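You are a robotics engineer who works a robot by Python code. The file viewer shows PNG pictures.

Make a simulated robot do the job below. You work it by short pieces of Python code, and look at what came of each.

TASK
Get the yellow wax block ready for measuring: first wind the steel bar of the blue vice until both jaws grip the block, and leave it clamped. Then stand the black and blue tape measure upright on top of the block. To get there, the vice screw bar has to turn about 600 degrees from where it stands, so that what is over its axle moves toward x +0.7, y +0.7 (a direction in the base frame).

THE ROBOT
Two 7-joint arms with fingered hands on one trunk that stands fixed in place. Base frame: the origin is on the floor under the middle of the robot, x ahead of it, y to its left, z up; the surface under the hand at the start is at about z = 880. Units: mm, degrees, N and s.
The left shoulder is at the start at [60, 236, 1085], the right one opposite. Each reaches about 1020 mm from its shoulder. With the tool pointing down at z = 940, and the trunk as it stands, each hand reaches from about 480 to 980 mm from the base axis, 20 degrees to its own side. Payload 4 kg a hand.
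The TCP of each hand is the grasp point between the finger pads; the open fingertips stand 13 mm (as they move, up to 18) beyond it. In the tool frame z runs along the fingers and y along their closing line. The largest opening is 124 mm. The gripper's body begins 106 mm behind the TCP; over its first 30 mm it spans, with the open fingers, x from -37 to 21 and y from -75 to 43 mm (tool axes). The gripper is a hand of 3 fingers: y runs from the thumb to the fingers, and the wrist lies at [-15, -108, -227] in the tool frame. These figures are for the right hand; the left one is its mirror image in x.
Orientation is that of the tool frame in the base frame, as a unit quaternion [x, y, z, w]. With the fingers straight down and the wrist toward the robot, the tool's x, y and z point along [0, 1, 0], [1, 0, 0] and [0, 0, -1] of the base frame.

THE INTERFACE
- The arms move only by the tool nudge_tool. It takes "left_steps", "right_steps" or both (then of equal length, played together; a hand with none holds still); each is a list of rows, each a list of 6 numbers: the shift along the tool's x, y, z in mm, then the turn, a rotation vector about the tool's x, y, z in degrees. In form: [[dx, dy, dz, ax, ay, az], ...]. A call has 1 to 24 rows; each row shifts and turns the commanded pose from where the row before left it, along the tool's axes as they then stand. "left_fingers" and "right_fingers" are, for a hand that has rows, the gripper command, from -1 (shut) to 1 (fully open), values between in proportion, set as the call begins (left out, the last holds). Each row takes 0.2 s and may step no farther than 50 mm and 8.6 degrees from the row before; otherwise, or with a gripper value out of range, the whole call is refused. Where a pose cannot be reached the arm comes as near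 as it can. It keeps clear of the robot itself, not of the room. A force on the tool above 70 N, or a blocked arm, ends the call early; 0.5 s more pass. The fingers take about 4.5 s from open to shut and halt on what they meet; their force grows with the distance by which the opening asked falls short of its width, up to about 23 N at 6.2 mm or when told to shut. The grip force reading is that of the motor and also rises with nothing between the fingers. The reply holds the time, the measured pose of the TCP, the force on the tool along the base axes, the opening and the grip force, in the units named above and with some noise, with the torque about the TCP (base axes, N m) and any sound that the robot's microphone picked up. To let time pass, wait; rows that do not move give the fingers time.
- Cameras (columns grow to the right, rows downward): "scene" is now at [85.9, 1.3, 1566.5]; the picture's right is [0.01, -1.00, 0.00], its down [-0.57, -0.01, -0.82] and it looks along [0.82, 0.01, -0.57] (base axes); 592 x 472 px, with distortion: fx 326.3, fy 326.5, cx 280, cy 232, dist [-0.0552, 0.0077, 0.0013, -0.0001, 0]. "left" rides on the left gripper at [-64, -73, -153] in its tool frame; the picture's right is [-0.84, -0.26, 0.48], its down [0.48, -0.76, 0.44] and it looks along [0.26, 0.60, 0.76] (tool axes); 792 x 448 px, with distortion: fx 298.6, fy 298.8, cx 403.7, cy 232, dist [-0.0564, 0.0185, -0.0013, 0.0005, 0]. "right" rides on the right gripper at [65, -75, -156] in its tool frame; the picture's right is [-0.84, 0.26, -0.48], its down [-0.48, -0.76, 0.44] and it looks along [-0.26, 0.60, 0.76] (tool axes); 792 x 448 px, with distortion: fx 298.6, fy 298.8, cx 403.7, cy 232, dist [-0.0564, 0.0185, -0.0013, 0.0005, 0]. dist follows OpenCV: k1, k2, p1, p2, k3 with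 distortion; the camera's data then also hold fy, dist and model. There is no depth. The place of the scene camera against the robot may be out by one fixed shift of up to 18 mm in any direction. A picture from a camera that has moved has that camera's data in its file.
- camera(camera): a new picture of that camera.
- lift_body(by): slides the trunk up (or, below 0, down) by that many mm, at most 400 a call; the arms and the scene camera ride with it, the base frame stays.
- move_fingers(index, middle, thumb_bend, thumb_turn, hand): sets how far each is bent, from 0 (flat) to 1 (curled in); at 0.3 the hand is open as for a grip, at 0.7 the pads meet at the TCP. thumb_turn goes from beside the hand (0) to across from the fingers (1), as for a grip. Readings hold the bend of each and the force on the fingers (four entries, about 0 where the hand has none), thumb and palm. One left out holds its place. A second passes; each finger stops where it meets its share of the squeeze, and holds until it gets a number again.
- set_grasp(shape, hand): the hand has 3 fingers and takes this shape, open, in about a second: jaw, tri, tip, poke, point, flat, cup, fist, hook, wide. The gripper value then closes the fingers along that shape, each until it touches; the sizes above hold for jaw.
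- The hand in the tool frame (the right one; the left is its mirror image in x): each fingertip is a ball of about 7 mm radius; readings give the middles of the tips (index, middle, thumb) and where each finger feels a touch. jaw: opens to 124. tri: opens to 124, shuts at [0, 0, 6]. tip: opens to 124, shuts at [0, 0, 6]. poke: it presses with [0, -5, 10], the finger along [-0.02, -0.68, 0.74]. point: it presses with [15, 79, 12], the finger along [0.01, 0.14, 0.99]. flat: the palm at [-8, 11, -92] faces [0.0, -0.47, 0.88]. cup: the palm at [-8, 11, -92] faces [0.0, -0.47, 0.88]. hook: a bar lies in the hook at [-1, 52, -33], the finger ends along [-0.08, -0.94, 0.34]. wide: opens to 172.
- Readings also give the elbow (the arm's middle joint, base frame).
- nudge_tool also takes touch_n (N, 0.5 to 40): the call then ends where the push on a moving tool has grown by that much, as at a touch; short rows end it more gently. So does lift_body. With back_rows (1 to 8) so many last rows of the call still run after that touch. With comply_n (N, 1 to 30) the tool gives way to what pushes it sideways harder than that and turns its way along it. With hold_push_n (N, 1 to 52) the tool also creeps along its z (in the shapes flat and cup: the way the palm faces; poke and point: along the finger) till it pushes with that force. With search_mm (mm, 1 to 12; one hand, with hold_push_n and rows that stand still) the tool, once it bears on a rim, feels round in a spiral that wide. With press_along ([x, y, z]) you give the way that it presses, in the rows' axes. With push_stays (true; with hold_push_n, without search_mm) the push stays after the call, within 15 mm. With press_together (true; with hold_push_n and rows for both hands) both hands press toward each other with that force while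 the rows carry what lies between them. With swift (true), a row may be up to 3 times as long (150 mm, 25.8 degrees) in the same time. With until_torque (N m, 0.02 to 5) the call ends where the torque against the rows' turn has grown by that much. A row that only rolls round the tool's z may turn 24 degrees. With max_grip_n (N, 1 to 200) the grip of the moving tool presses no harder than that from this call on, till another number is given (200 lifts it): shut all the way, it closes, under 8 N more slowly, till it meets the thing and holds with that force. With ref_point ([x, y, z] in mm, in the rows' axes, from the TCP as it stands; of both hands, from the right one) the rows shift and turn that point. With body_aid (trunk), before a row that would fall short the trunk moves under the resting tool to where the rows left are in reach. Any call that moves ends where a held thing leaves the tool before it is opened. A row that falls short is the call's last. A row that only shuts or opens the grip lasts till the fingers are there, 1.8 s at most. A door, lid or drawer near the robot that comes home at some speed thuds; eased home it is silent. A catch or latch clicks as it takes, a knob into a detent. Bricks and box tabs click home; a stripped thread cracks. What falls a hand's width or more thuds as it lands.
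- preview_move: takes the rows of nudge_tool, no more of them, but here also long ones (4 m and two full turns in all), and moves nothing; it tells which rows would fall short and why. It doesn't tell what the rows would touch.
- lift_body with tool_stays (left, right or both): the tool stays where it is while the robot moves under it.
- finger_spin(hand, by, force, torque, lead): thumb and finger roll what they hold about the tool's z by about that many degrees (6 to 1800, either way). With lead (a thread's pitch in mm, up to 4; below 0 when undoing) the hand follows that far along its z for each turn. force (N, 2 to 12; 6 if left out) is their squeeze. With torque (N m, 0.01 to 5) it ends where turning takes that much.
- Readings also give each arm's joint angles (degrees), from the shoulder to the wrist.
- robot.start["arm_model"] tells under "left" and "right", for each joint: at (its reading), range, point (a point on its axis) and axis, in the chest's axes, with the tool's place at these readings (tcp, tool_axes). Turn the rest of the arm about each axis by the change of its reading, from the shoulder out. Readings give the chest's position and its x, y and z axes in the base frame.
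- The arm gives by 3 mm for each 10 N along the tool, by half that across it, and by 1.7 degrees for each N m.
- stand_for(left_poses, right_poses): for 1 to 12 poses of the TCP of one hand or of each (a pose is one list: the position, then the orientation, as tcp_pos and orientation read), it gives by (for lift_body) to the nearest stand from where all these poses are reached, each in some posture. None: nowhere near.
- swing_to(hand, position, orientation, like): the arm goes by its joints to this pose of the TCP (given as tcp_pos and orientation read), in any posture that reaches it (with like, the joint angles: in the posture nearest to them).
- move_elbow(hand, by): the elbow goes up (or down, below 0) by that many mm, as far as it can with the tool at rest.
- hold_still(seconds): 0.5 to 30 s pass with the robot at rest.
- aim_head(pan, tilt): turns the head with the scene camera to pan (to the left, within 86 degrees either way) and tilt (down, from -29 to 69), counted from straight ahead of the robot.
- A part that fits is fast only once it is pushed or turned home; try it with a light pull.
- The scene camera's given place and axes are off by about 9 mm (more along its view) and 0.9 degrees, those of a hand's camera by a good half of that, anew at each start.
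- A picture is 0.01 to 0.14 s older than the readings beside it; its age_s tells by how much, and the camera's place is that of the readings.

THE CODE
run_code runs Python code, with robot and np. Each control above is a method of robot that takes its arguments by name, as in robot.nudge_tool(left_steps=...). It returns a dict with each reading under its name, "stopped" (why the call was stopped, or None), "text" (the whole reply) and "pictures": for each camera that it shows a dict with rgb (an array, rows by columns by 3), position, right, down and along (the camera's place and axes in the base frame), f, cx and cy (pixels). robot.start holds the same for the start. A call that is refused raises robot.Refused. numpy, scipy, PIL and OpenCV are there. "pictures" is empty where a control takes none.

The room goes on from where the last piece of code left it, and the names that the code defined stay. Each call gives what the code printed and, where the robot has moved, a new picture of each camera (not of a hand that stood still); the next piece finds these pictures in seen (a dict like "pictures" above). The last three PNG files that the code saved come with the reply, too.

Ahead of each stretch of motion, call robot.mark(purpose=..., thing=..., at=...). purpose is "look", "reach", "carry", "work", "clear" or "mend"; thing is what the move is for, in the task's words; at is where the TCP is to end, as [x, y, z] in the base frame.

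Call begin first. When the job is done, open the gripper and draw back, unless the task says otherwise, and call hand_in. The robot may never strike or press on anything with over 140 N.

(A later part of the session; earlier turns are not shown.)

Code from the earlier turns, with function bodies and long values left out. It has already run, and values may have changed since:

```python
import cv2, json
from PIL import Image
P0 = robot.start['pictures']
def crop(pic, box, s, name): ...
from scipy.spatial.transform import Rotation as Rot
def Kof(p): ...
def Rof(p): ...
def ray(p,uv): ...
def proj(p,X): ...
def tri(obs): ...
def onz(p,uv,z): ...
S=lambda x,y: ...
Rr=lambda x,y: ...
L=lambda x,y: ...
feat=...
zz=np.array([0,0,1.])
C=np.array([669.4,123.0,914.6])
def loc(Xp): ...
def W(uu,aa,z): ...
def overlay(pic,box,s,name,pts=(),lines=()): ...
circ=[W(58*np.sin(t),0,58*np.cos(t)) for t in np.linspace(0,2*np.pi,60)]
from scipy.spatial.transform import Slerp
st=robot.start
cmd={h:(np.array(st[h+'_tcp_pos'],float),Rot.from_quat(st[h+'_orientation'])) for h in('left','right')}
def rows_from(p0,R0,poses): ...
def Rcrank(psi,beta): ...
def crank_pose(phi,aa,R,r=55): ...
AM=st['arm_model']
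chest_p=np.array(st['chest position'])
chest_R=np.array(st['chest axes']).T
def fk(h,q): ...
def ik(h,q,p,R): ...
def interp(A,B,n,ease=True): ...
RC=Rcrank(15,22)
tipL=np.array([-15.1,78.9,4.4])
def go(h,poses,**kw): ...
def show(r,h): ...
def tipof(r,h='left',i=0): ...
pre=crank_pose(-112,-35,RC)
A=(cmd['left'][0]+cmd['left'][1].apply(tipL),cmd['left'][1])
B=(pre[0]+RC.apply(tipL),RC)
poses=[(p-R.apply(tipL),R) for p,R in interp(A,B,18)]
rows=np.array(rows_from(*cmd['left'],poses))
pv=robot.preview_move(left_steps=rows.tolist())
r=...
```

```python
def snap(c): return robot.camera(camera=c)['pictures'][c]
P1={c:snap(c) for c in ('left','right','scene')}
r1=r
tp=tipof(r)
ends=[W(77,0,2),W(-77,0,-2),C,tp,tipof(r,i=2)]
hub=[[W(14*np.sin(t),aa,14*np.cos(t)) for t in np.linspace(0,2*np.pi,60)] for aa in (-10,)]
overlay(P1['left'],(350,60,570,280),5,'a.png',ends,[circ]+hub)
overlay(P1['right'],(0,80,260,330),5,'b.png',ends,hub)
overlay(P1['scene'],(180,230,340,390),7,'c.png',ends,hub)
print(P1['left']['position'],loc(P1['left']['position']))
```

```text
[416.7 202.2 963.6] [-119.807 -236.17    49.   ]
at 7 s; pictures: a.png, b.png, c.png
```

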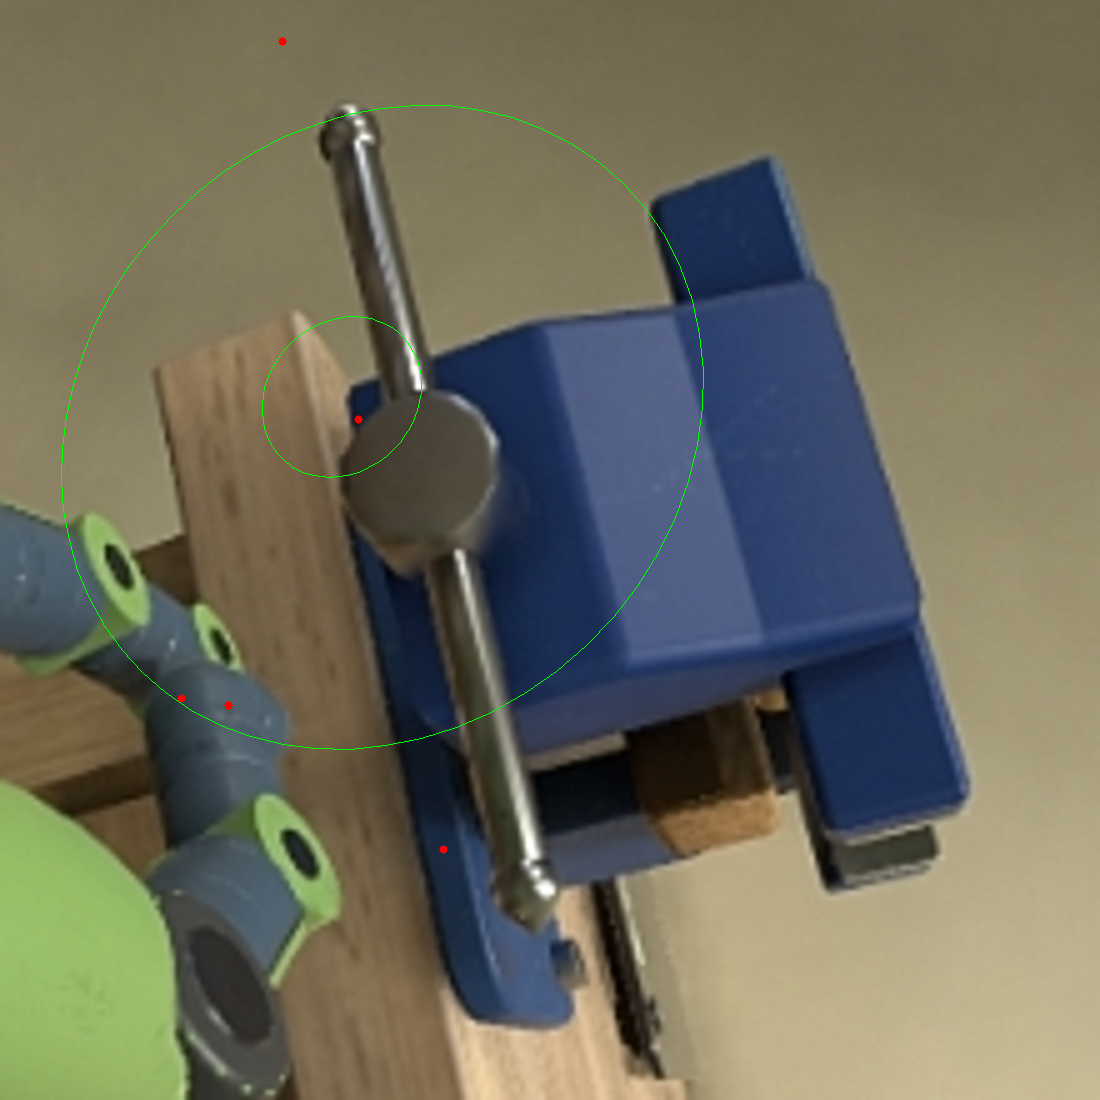

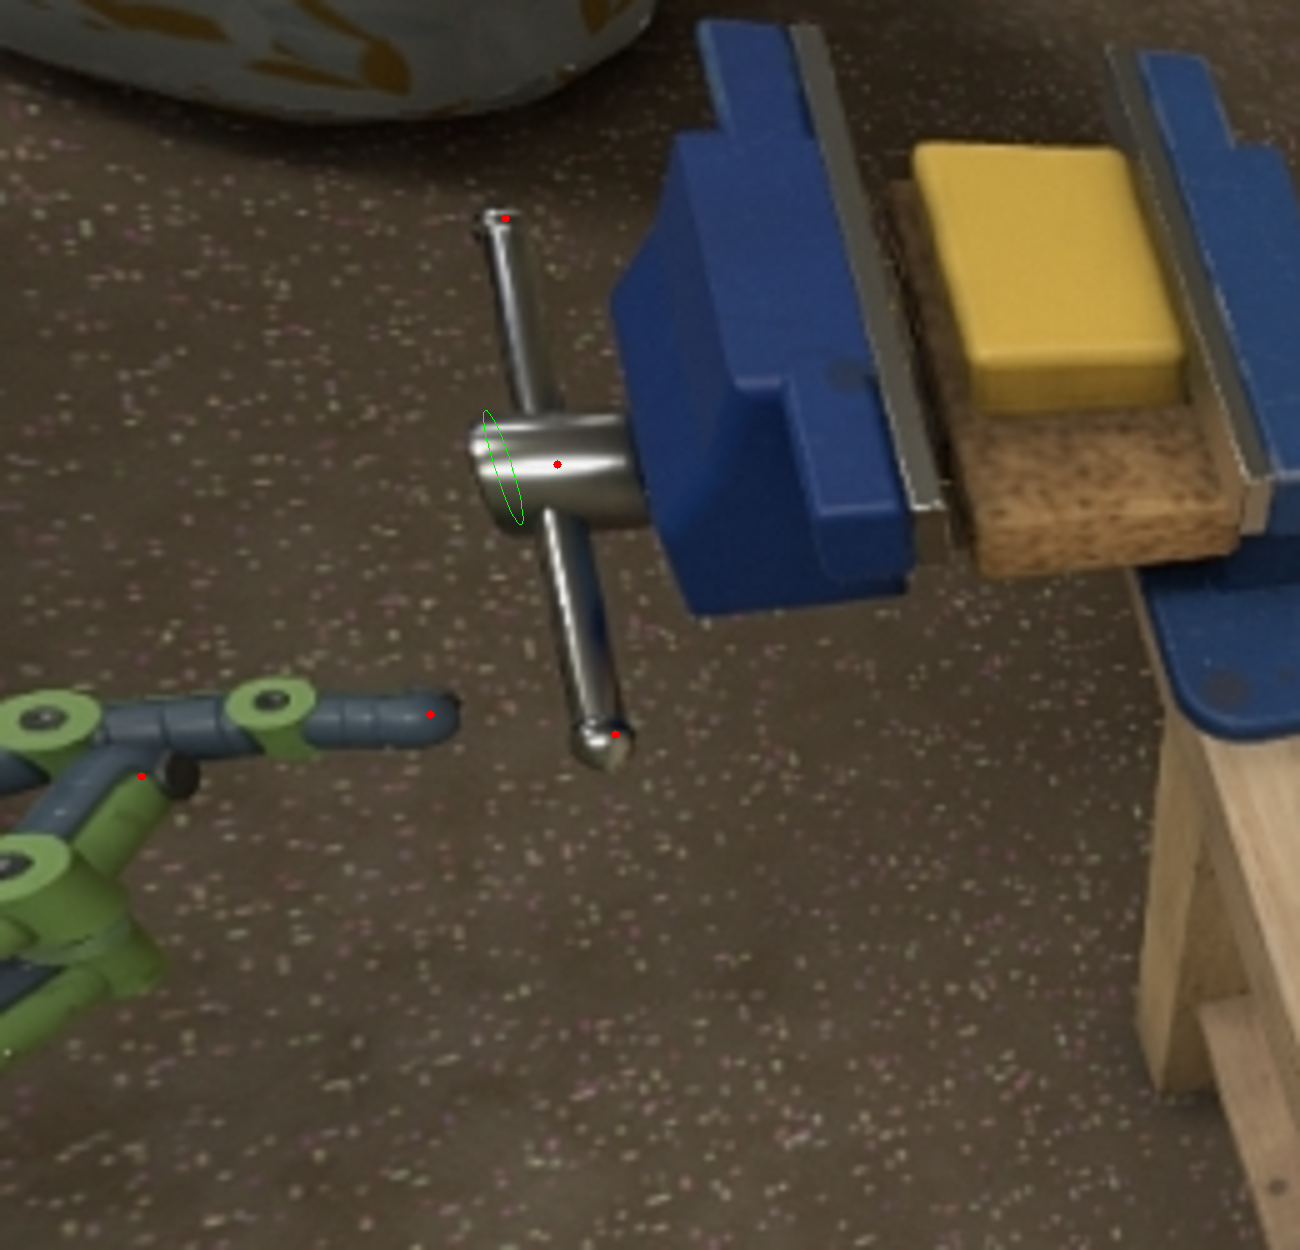

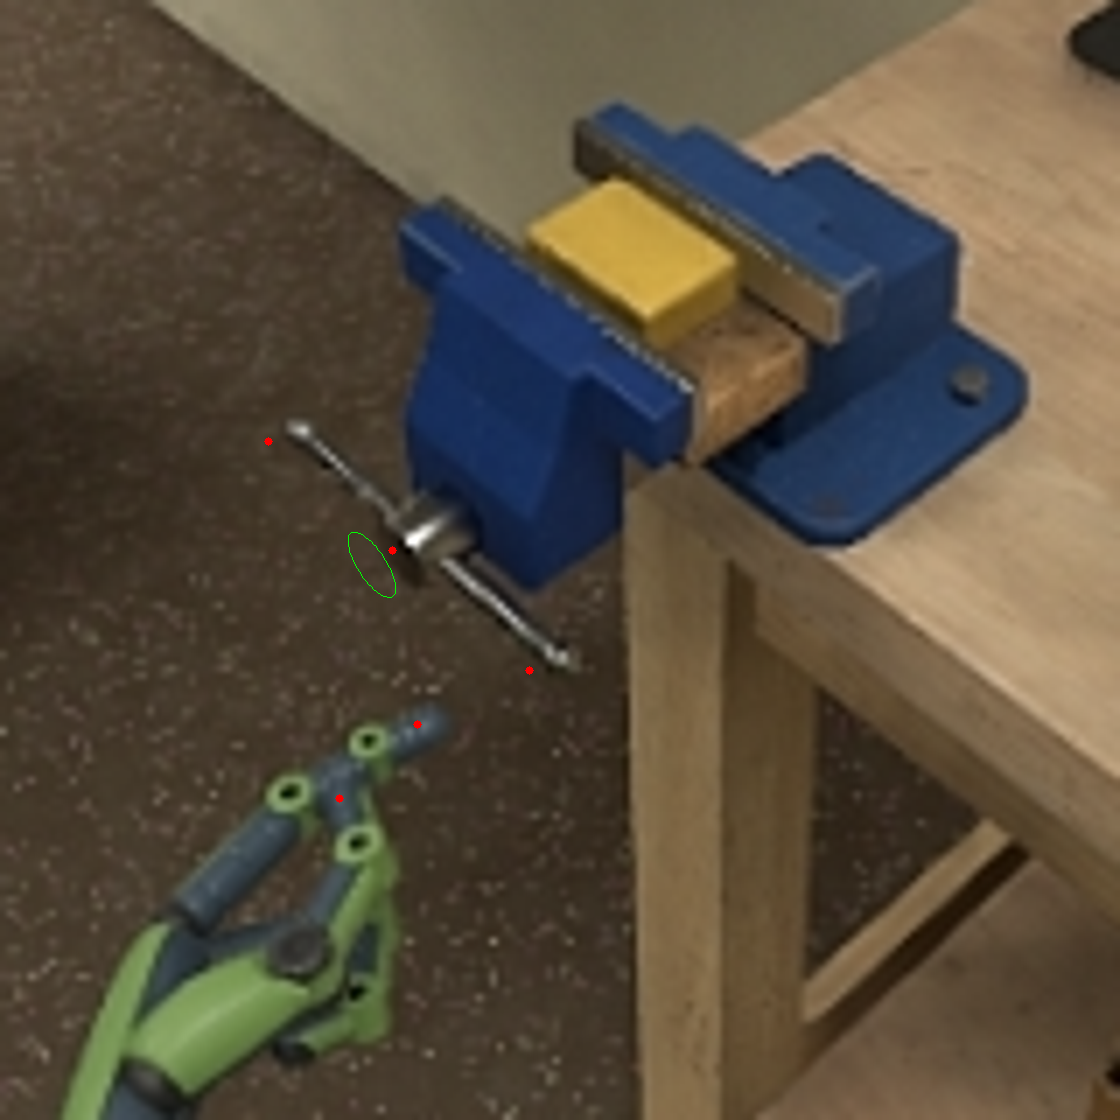

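```python
rt=[tipof(r1,'right',i) for i in range(3)]
overlay(P1['left'],(460,270,792,448),4,'a.png',rt)
overlay(P1['right'],(290,110,590,448),4,'b.png',rt)
overlay(P1['scene'],(320,190,480,360),7,'c.png',rt)
for c in P1: print(c,P0[c]['position'],P1[c]['position'],P0[c]['along'],P1[c]['along'])
```

```text
left [ 582.6  259.2 1379.2] [416.7 202.2 963.6] [ 0.598  0.255 -0.76 ] [ 0.797 -0.513 -0.317]
right [ 491.6 -130.  1337.2] [ 491.9 -129.7 1337.4] [ 0.596 -0.257 -0.76 ] [ 0.596 -0.257 -0.761]
scene [  85.9    1.3 1566.5] [  86.     1.4 1566.3] [ 0.82   0.007 -0.573] [ 0.82   0.007 -0.573]
at 7 s; pictures: a.png, b.png, c.png
```

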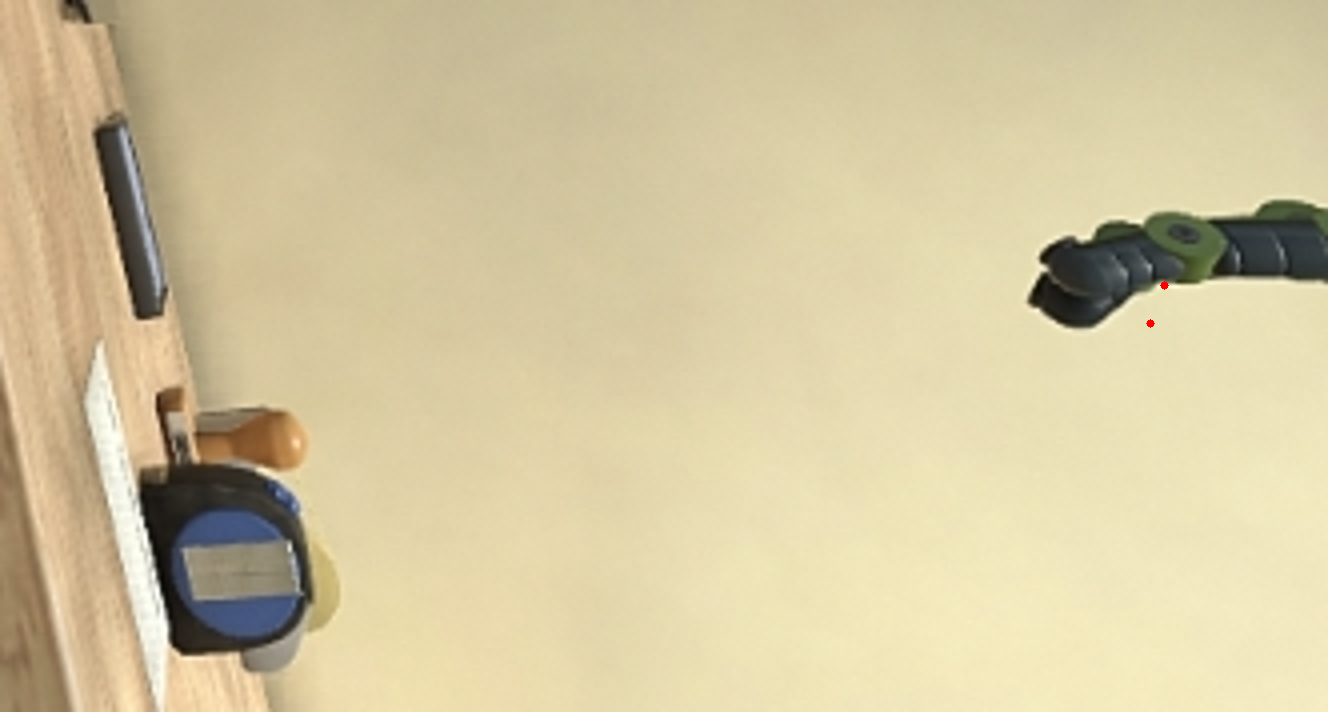

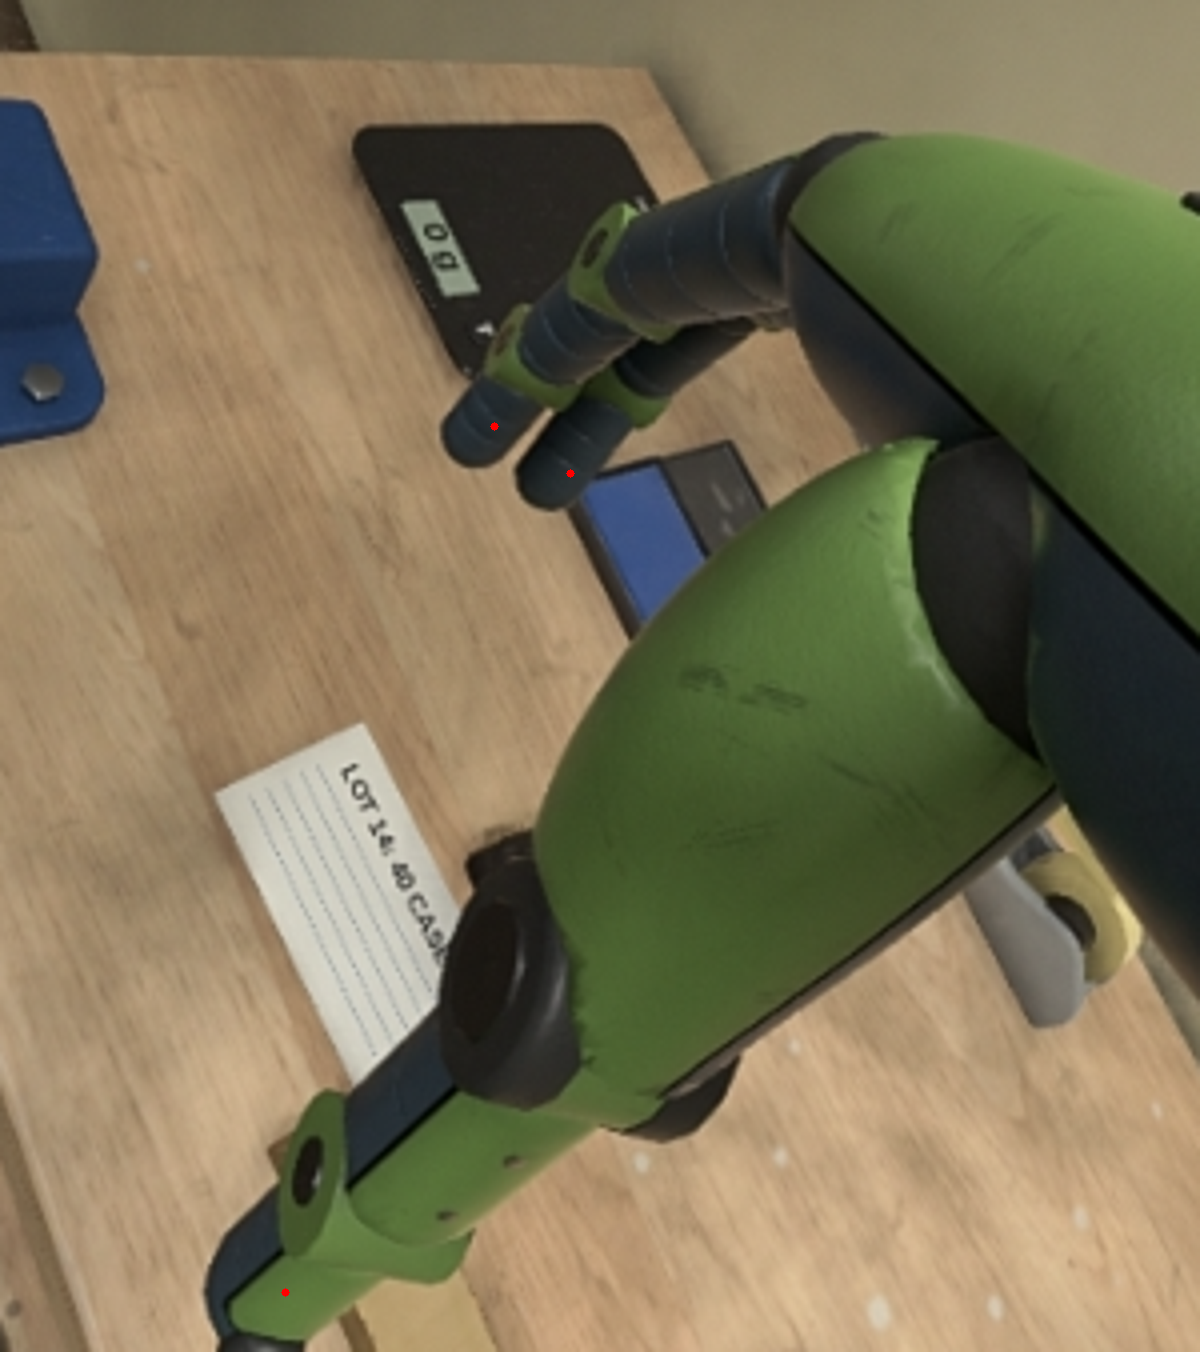

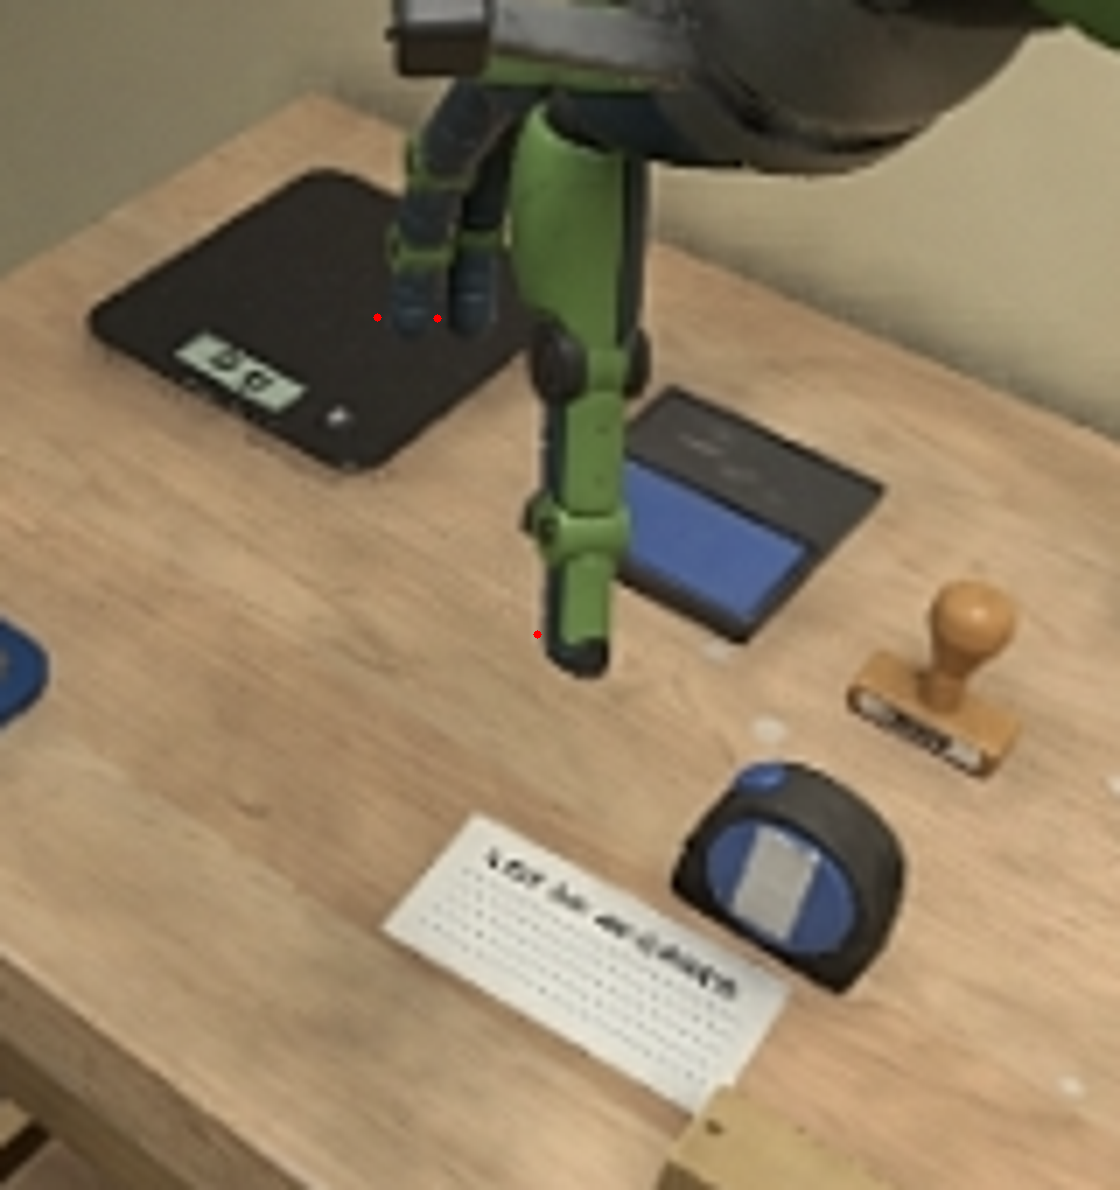

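```python
from scipy.optimize import least_squares
def cv_(box,s): return lambda x,y:(box[0]+x/s-.5,box[1]+y/s-.5)
views={'S':(P0['scene'],'scene'),'R0':(P0['right'],'right'),'L0':(P0['left'],'left'),'L1':(P1['left'],'left')}
obs=[]
def add(v,box,s,**pts):
    f=cv_(box,s)
    for k,xy in pts.items(): obs.append((v,k,f(*xy)))
for k,o in feat.items():
    for v,(p,uv) in zip(('S','R0','L0'),o): obs.append((v,k,uv))
add('L1',(350,60),5,bar_far=(349,133),bar_near=(524,888),tff=(826,284),tfn=(921,607),earf=(772,157),earn=(969,790),tc=(300,313),tcb=(153,372),earbn=(825,835),bolt=(570,960))
add('L0',(560,100),5,tff=(355,622),tfn=(760,682),earf=(198,567),earn=(1012,675),tc=(55,510),tcb=(60,578),earbn=(960,729))
add('R0',(70,60),5,tff=(328,235),tfn=(386,485),earf=(347,122),earn=(467,610),earbn=(472,678),bolt=(1153,725))
add('S',(200,220),7,earf=(261,296),earn=(520,487),earbn=(518,537),bolt=(830,452))
add('R0',(290,110),4,pap1=(216,794),pap2=(362,723),tback=(648,68),disp=(440,248),ink=(731,441),ri=(476,434),rm=(550,476))
add('S',(320,190),7,pap1=(384,928),pap2=(477,813),tback=(314,92),disp=(241,373),ink=(672,386),ri=(409,315),rm=(470,315),rth=(577,648),knob=(972,620),clip1=(762,823),clip2=(822,855),clip3=(787,942),clip4=(730,908))
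add('L1',(460,270),4,pap1=(84,398),pap2=(102,340),knob=(280,440),ri=(1082,268),rm=(1072,300),clip1=(291,541),clip2=(300,595),clip3=(194,600),clip4=(183,548))
add('R0',(0,80),5,li=(432,718))
add('S',(180,230),7,li=(432,721))
add('L0',(0,0),1,disp=(714,45))
known={'ri':rt[0],'rm':rt[1],'rth':rt[2],'li':tp}
def corr(p,m,e=np.zeros(6)):
    q=dict(p); R=Rof(p)
    q['position']=p['position']+R@m[:3]+e[:3]
    R2=Rot.from_rotvec(np.radians(e[3:6])).as_matrix()@R@Rot.from_rotvec(np.radians(m[3:6])).as_matrix()
    q['right'],q['down'],q['along']=R2.T; q['f']=p['f']*(1+m[6]); q['fy']=p['fy']*(1+m[6]); return q
levels=[['mj_in_far','mj_in_near','fj_in_far','fj_in_near','tff','tfn','earf','earn'],['pap1','pap2','tc','tback'],['blk_front_far','blk_front_near','blk_back_near','blk_back_far']]
def BA(sp=.7,sr=.1,sf=.003,sk=1.5,verbose=True):
    names=sorted({k for v,k,uv in obs}); cams=['scene','left','right']; vs=list(views)
    X0=[known[k] if k in known else tri([(views[v][0],uv) for v,kk,uv in obs if kk==k])[0] for k in names]
    byv={v:([names.index(k) for vv,k,uv in obs if vv==v],np.array([uv for vv,k,uv in obs if vv==v])) for v in vs}
    def un(x): return dict(zip(cams,x[:21].reshape(3,7))),dict(zip(vs,x[21:21+6*len(vs)].reshape(-1,6))),x[21+6*len(vs):].reshape(-1,3)
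    def res(x):
        M,E,Xs=un(x); out=[]
        for v in vs:
            d=(proj(corr(views[v][0],M[views[v][1]],E[v]),Xs[byv[v][0]])-byv[v][1]).ravel()/.6
            out.append(d/(1+(d/2)**2)**.25)
        for c in cams: out.append(M[c]/(np.array([10,10,12,.7,.7,.7,sf]) if c=='scene' else np.array([3,3,5,.4,.4,.4,sf])))
        for v in vs: out.append(E[v]/np.array([sp]*3+[sr]*3))
        for k in known: out.append((Xs[names.index(k)]-known[k])/sk)
        for g in levels:
            z=np.array([Xs[names.index(k)][2] for k in g]); out.append((z-z.mean())/1.)
        return np.concatenate(out)
    s=least_squares(res,np.r_[np.zeros(21+6*len(vs)),np.ravel(X0)],x_scale='jac')
    M,E,Xs=un(s.x); Xd=dict(zip(names,Xs)); print('cost',s.cost)
    if verbose:
        print(M);print(E)
        for v,k,uv in obs:
            d=proj(corr(views[v][0],M[views[v][1]],E[v]),Xd[k])[0]-uv
            if np.linalg.norm(d)>1.5: print(' res',v,k,d)
    return M,E,Xd
for kw in (dict(),dict(sp=3,sr=.5,sf=.01,sk=3)):
    M,E,Xd=BA(**kw)
    for k in ('bar_far','bar_near','li','tc','pap1','earf','earn'): print(k,loc(Xd[k]))
    for k in known: print(k,Xd[k]-known[k])
```

```text
cost 30.68652436585447
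{'scene': array([ 0.271,  0.28 , 10.398, -0.081, -0.565, -0.116,  0.001]), 'left': array([  1.406,  -1.183, -17.329,   0.348,   0.002,   0.084,  -0.003]), 'right': array([ 1.789, -1.883, -4.342, -0.133,  0.236,  0.013,  0.   ])}
{'S': array([ 0.028, -0.001, -0.021,  0.005,  0.002,  0.011]), 'R0': array([ 0.052, -0.01 ,  0.156, -0.013, -0.   , -0.011]), 'L0': array([ 0.205, -0.208,  0.039, -0.034, -0.035,  0.012]), 'L1': array([-0.43 ,  0.045,  0.046,  0.036, -0.015, -0.023])}
 res R0 earbn [1.47  0.587]
bar_far [66.419  1.213 15.293]
bar_near [-85.84    0.01   14.399]
li [-53.45  -33.699 -21.255]
tc [116.569 136.95  -32.825]
pap1 [-262.582  238.98   -32.335]
earf [58.431 51.977 92.138]
earn [-80.93   50.808  92.426]
ri [ 0.171  0.264 -0.316]
rm [ 0.641  0.79  -0.002]
rth [-0.925 -0.068 -0.939]
li [ 0.774 -0.187  0.251]
cost 26.046626996722065
{'scene': array([-1.593,  1.018,  7.338, -0.032, -0.263, -0.051,  0.006]), 'left': array([  1.203,  -1.17 , -12.042,   0.176,   0.008,   0.058,  -0.009]), 'right': array([ 0.664, -1.168, -2.684, -0.087,  0.129,  0.027,  0.   ])}
{'S': array([ 0.322,  0.146, -0.338,  0.055,  0.017,  0.125]), 'R0': array([ 0.482,  0.258,  1.562, -0.164,  0.005, -0.185]), 'L0': array([-0.79 , -2.043,  1.446, -0.047, -0.153, -0.08 ]), 'L1': array([-1.7  ,  1.272,  0.738,  0.078, -0.099,  0.054])}
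 res R0 earbn [1.544 0.533]
bar_far [66.24   2.269 14.827]
bar_near [-85.6     0.847  13.912]
li [-53.339 -32.652 -21.301]
tc [116.08  137.442 -32.902]
pap1 [-262.676  239.132  -32.474]
earf [58.35  52.965 91.54 ]
earn [-80.579  51.611  91.732]
ri [ 0.614  0.23  -1.106]
rm [ 1.056  0.792 -0.741]
rth [-1.586  0.183 -1.765]
li [ 1.602 -0.838  0.205]
at 7 s; pictures: none, as the robot has not moved
```

```python
M,E,Xd=BA(verbose=False)
d=(Xd['earf']-Xd['earn'])+(Xd['mj_in_far']-Xd['mj_in_near'])+(Xd['fj_in_far']-Xd['fj_in_near'])+(Xd['bar_far']-Xd['bar_near'])
ang=np.arctan2(d[1],d[0]); u=np.array([np.cos(ang),np.sin(ang),0]); a=np.array([np.sin(ang),-np.cos(ang),0])
C=(Xd['bar_far']+Xd['bar_near'])/2; print(np.degrees(ang),C)
for k in Xd: print(k,loc(Xd[k]).round(1),Xd[k].round(1))
tipL=np.array([-14.2,78.8,4.0])
cmd['left']=(np.array(r1['left_tcp_pos'])*.7+.3*cmd['left'][0],RC)
l0=loc(cmd['left'][0]+RC.apply(tipL)); ph0=np.degrees(np.arctan2(l0[0],l0[2])); print(l0,ph0)
lead=14/600.
def hel(phi,r=55): return crank_pose(phi,13+max(0,phi+102)*lead,RC,r)
poses=[crank_pose(ph0+dp,aa,RC) for dp,aa in ((1,-22),(3,-10),(6,1),(11,9),(18,13))]+[hel(p) for p in (-104,-96,-88,-80,-72)]
robot.mark(purpose='work',thing='steel bar of the blue vice',at=poses[-1][0].round().tolist())
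r=go('left',poses,touch_n=14); show(r,'left'); print(loc(tipof(r)))
def look(tag=''):
    global PP
    PP={c:corr(snap(c),M[c]) for c in ('left','right')}
    overlay(PP['left'],(300,40,600,340),3,'a.png',[tipof(r)])
    overlay(PP['right'],(20,50,300,290),4,'b.png',[tipof(r)])
look()
```

```text
cost 30.68652436585447
45.097556951185396 [663.056 115.623 929.446]
bar_far [76.1 -0.2  0.4] [716.7 169.7 929.9]
bar_near [-76.1   0.2  -0.4] [609.5  61.6 929. ]
blk_back_far [ 41.3 134.7  68.7] [787.6  49.7 998.2]
blk_back_near [-26.2 133.9  69.3] [739.5   2.6 998.8]
blk_front_far [41.1 87.4 68.4] [754.   83.  997.9]
blk_front_near [-27.   87.6  69.6] [706.1  34.6 999. ]
bolt [-66.3 228.1 -29.3] [777.8 -92.3 900.2]
clip1 [-341.6  328.6   11.8] [ 654.6 -358.3  941.2]
clip2 [-364.1  330.3   10.2] [ 640.  -375.4  939.7]
clip3 [-363.7  329.7  -34.7] [ 639.9 -374.7  894.8]
clip4 [-341.5  329.1  -34.1] [ 655.1 -358.5  895.3]
disp [-22.2 465.4 -29.3] [ 977.  -228.7  900.1]
earbn [-71.6  50.2  51.2] [648.1  29.5 980.7]
earf [68.7 50.6 77.3] [ 747.4  128.5 1006.7]
earn [-70.7  50.9  77.6] [ 649.2   29.6 1007. ]
fj_in_far [ 68.5 137.1  77.6] [ 808.5   67.4 1007.1]
fj_in_near [-71.4 136.7  77.3] [ 709.5  -31.5 1006.7]
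ink [-166.5  629.6  -46.8] [ 991.5 -446.7  882.7]
knob [-352.3  492.3   10.6] [ 763.1 -481.5  940. ]
li [-44.1 -33.8 -36.1] [608.  108.3 893.3]
mj_in_far [69.4 73.3 77.9] [ 764.   113.  1007.4]
mj_in_near [-71.3  73.   77.4] [ 664.5   13.6 1006.8]
pap1 [-250.4  241.   -47.2] [ 657.  -231.8  882.3]
pap2 [-245.7  314.9  -46.8] [ 712.7 -280.7  882.7]
ri [-234.1  193.2  247.6] [ 634.7 -186.5 1177. ]
rm [-246.   205.3  247.9] [ 634.8 -203.5 1177.4]
rth [-338.1  100.5  249.8] [ 495.6 -194.8 1179.3]
tback [124.  749.3 -47.2] [1281.3 -325.4  882.2]
tc [127.7 135.  -47.7] [848.8 110.8 881.8]
tcb [128.  135.2 -97. ] [849.1 110.9 832.4]
tff [33.4 42.2 77.9] [ 716.5  109.5 1007.4]
tfn [-36.3  42.   77.4] [ 667.2   60.2 1006.8]
[-43.573 -35.032 -36.206] -129.7242319865108
t 11.2 stopped None
left_tcp_pos: [560.4, 40.2, 949.8]
left_orientation: [0.293, 0.604, -0.475, 0.569]
left_contact_force: [-0.3, -0.5, -2.5]
left_moment: [-0.08, 0.13, 0.01]
left_finger_gap: 0.0
left_gripper_force: 0.1
left_shape: point
left_bend: [0.25, 1.0, 1.0, 0.89]
left_finger forces: [1.8, 0.0, 0.1, 0.0, 0.0, 0.0]
left_fingertips: [[-15.1, 76.2, 5.2], [9.9, -10.6, -71.6], [-19.7, 50.2, -30.7]]
left_touch: [[-20.4, 75.6, -8.1], -, -]
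left_joint angles: [30.1, 55.0, 26.4, 139.4, 147.3, 72.6, -117.9]
left_elbow: [368.7, 453.5, 1219.1]
left joints allow a turn about the tool's z of: [80.0, -210.0]
chest position: [1.2, -0.4, 1084.7]
err [-0.809  0.194 -1.448] [-0.103 -0.019 -0.117]
[-55.34   13.304  17.134]
at 11 s; pictures: scene, left, a.png, b.png
```

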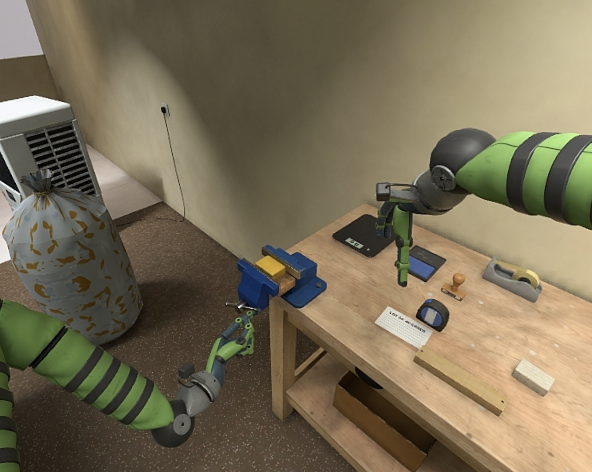

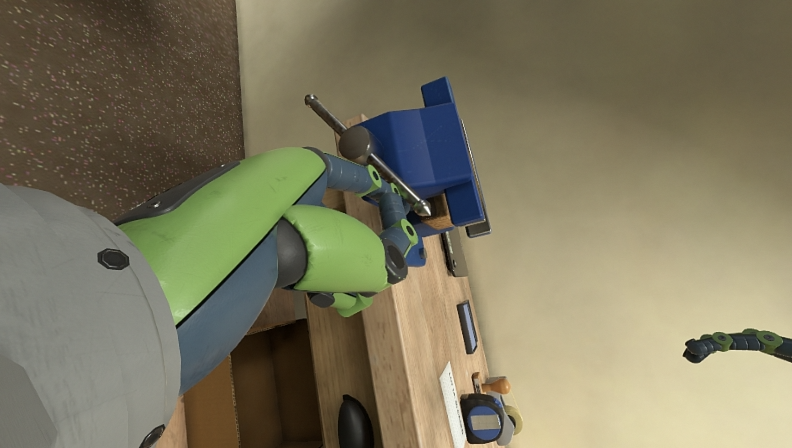

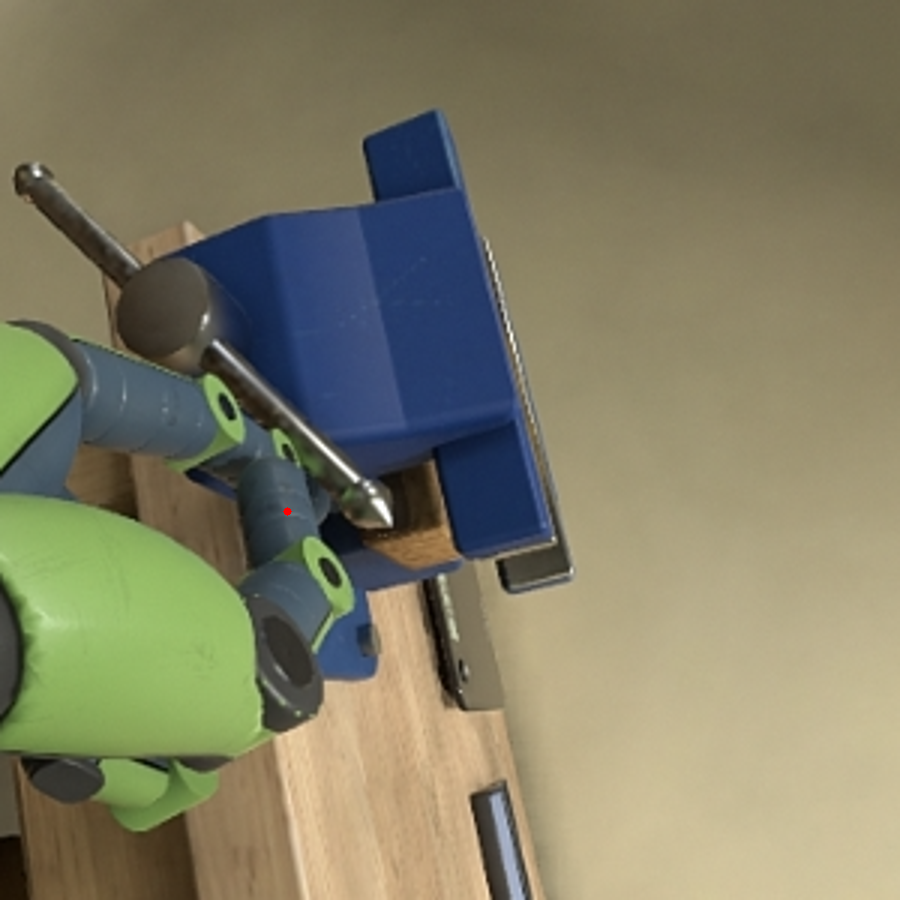

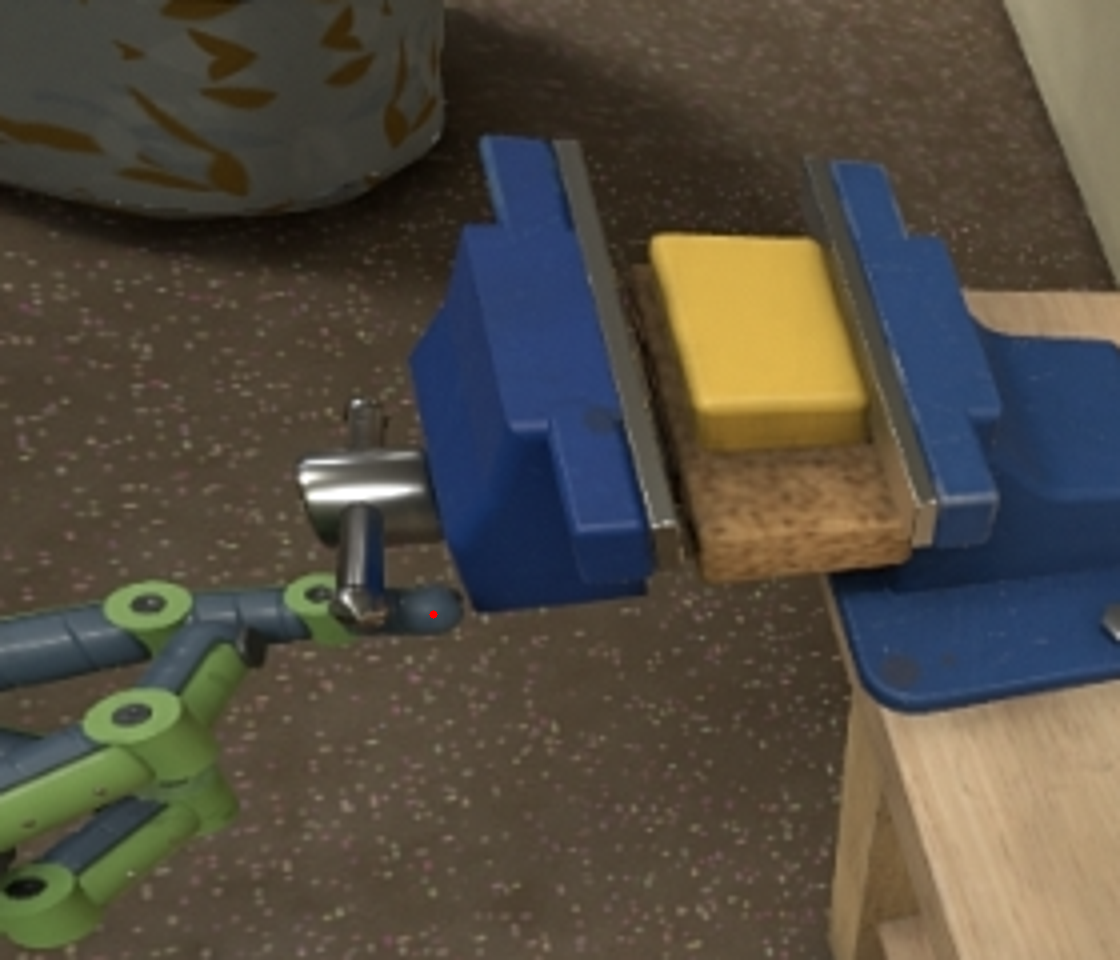

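```python
phis=-72+np.cumsum([8,12]+[15]*20+[12,8])
poses=[hel(p) for p in phis]; print(phis[-1])
robot.mark(purpose='work',thing='steel bar of the blue vice',at=poses[-1][0].round().tolist())
pv=robot.preview_move(left_steps=rows_from(*cmd['left'],poses)); print(pv['text'])
if 'every row is in reach' in pv['text']:
    r=go('left',poses); show(r,'left'); print(loc(tipof(r))); look()
```

```text
268
every row is in reach
left fingertips at the last pose, as now bent (base frame): [[638.0, 59.0, 930.0], [524.0, 92.0, 919.0], [600.0, 84.0, 937.0]]
t 16.6 stopped None
left_tcp_pos: [565.3, 31.8, 932.3]
left_orientation: [0.293, 0.604, -0.476, 0.569]
left_contact_force: [-0.6, 0.3, -1.7]
left_moment: [-0.12, 0.13, 0.01]
left_finger_gap: 118.1
left_gripper_force: 0.0
left_shape: point
left_bend: [0.26, 1.0, 1.0, 0.89]
left_finger forces: [1.8, 0.0, 0.1, 0.1, 0.1, 0.0]
left_fingertips: [[-15.3, 73.6, 6.0], [9.9, -10.6, -71.6], [-19.7, 50.2, -30.7]]
left_touch: [[-20.3, 73.0, -9.7], -, -]
left_joint angles: [31.8, 59.3, 27.7, 137.4, 146.4, 72.1, -121.0]
left_elbow: [378.2, 458.8, 1188.7]
left joints allow a turn about the tool's z of: [80.0, -210.0]
chest position: [1.3, -0.4, 1085.1]
err [ 0.348 -0.723 -0.032] [-0.172  0.015 -0.182]
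[-60.438  22.571   0.459]
at 17 s; pictures: scene, left, a.png, b.png
```

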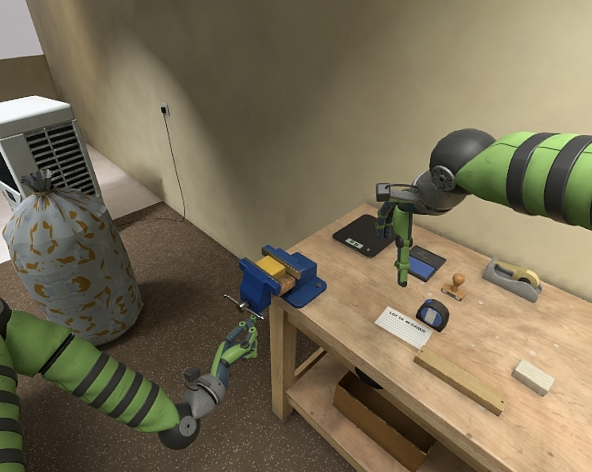

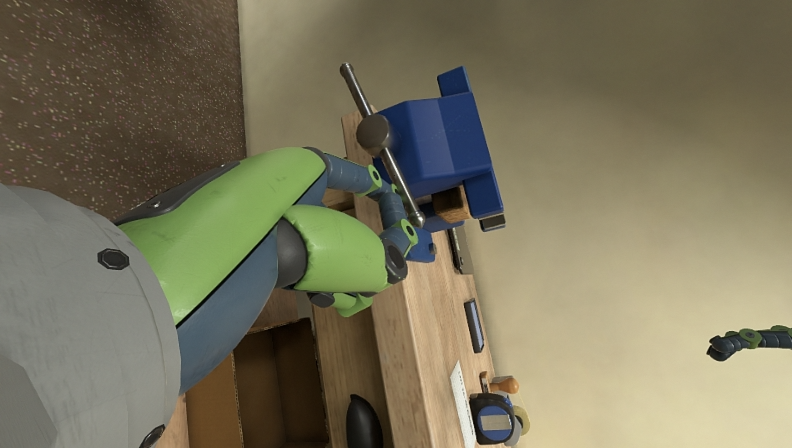

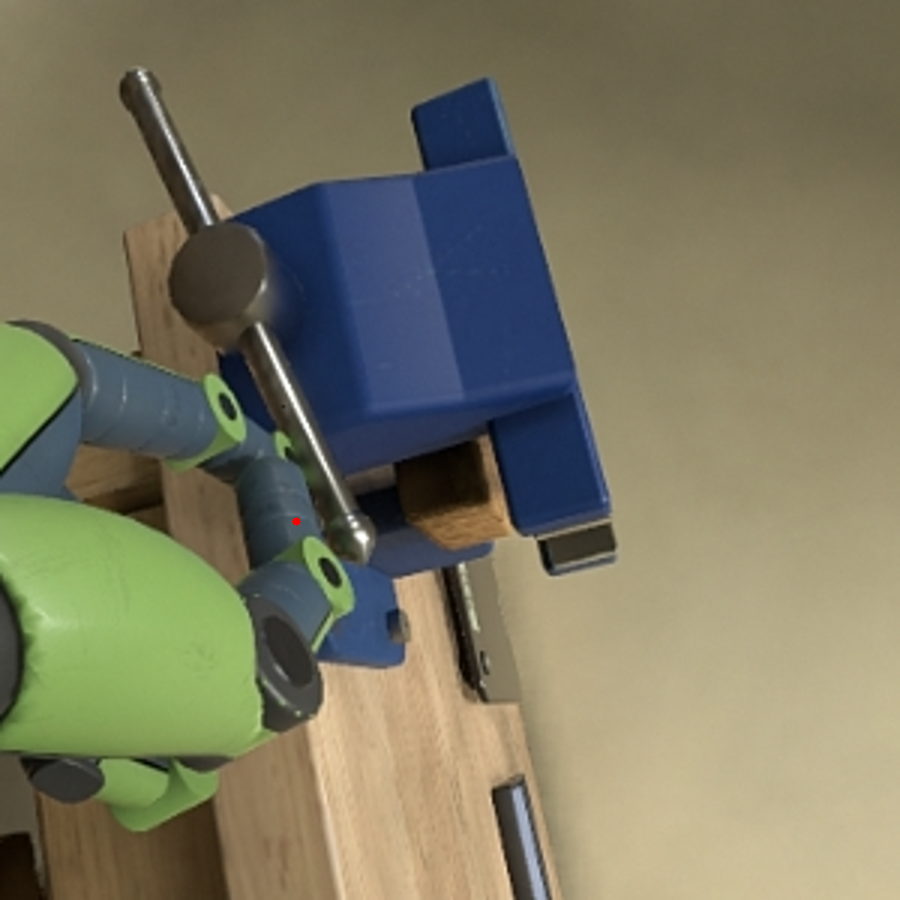

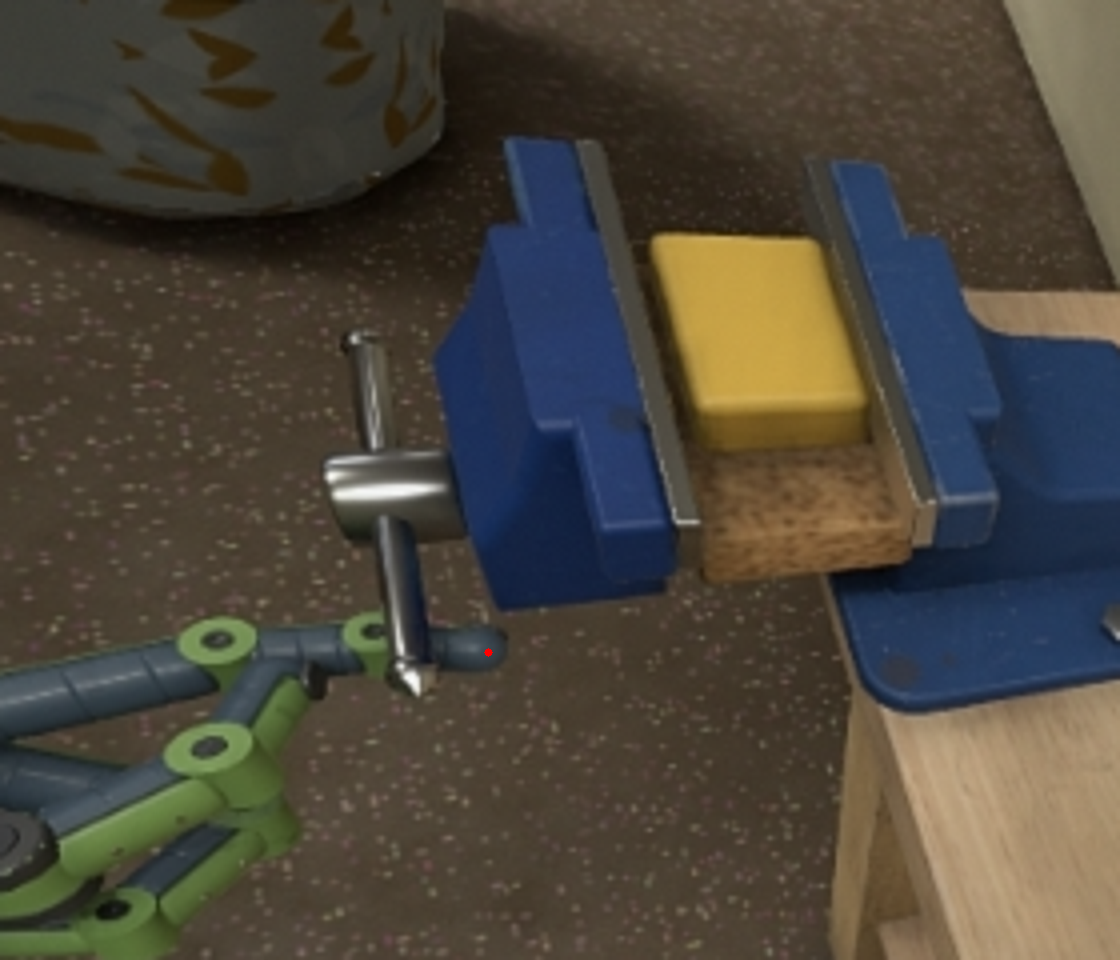

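```python
def avg(c,n=6):
    ps=[snap(c) for _ in range(n)]; p=dict(ps[-1]); p['rgb']=np.mean([q['rgb'] for q in ps],0)
    for k in ('position','right','down','along'): p[k]=np.mean([q[k] for q in ps],0)
    return p
def ortho(p,z,ur=(-90,90),ar=(40,170),s=7):
    U,A=np.meshgrid(np.arange(ur[1],ur[0],-1/s),np.arange(ar[1],ar[0],-1/s))
    Xs=C+U[...,None]*u+A[...,None]*a+z*zz
    uv=proj(p,Xs.reshape(-1,3)).reshape(U.shape+(2,)).astype(np.float32)
    return cv2.remap(p['rgb'].astype(np.float32),uv[...,0],uv[...,1],cv2.INTER_CUBIC).clip(0,255).astype(np.uint8)
def ticks(im,ur=(-90,90),ar=(40,170),s=7):
    im=im.copy()
    for aa in range(int(np.ceil(ar[0]/10)*10),int(ar[1]),10):
        y=int((ar[1]-aa)*s); cv2.line(im,(0,y),(30,y),(255,255,255),1); cv2.putText(im,str(aa),(32,y+4),0,.45,(255,255,255),1)
    for uu in range(int(np.ceil(ur[0]/10)*10),int(ur[1]),10):
        x=int((ur[1]-uu)*s); cv2.line(im,(x,0),(x,20),(255,255,255),1); cv2.putText(im,str(uu),(x-10,34),0,.45,(255,255,255),1)
    return im
pr=corr(avg('right'),M['right'])
Image.fromarray(ticks(ortho(corr(P1['right'],M['right']),77.5))).save('a.png')
Image.fromarray(ticks(ortho(pr,77.5))).save('b.png')
Image.fromarray(ticks(ortho(pr,67))).save('c.png')
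print(loc(pr['position']))
```

```text
[-294.768   51.148  412.938]
at 17 s; pictures: a.png, b.png, c.png
```

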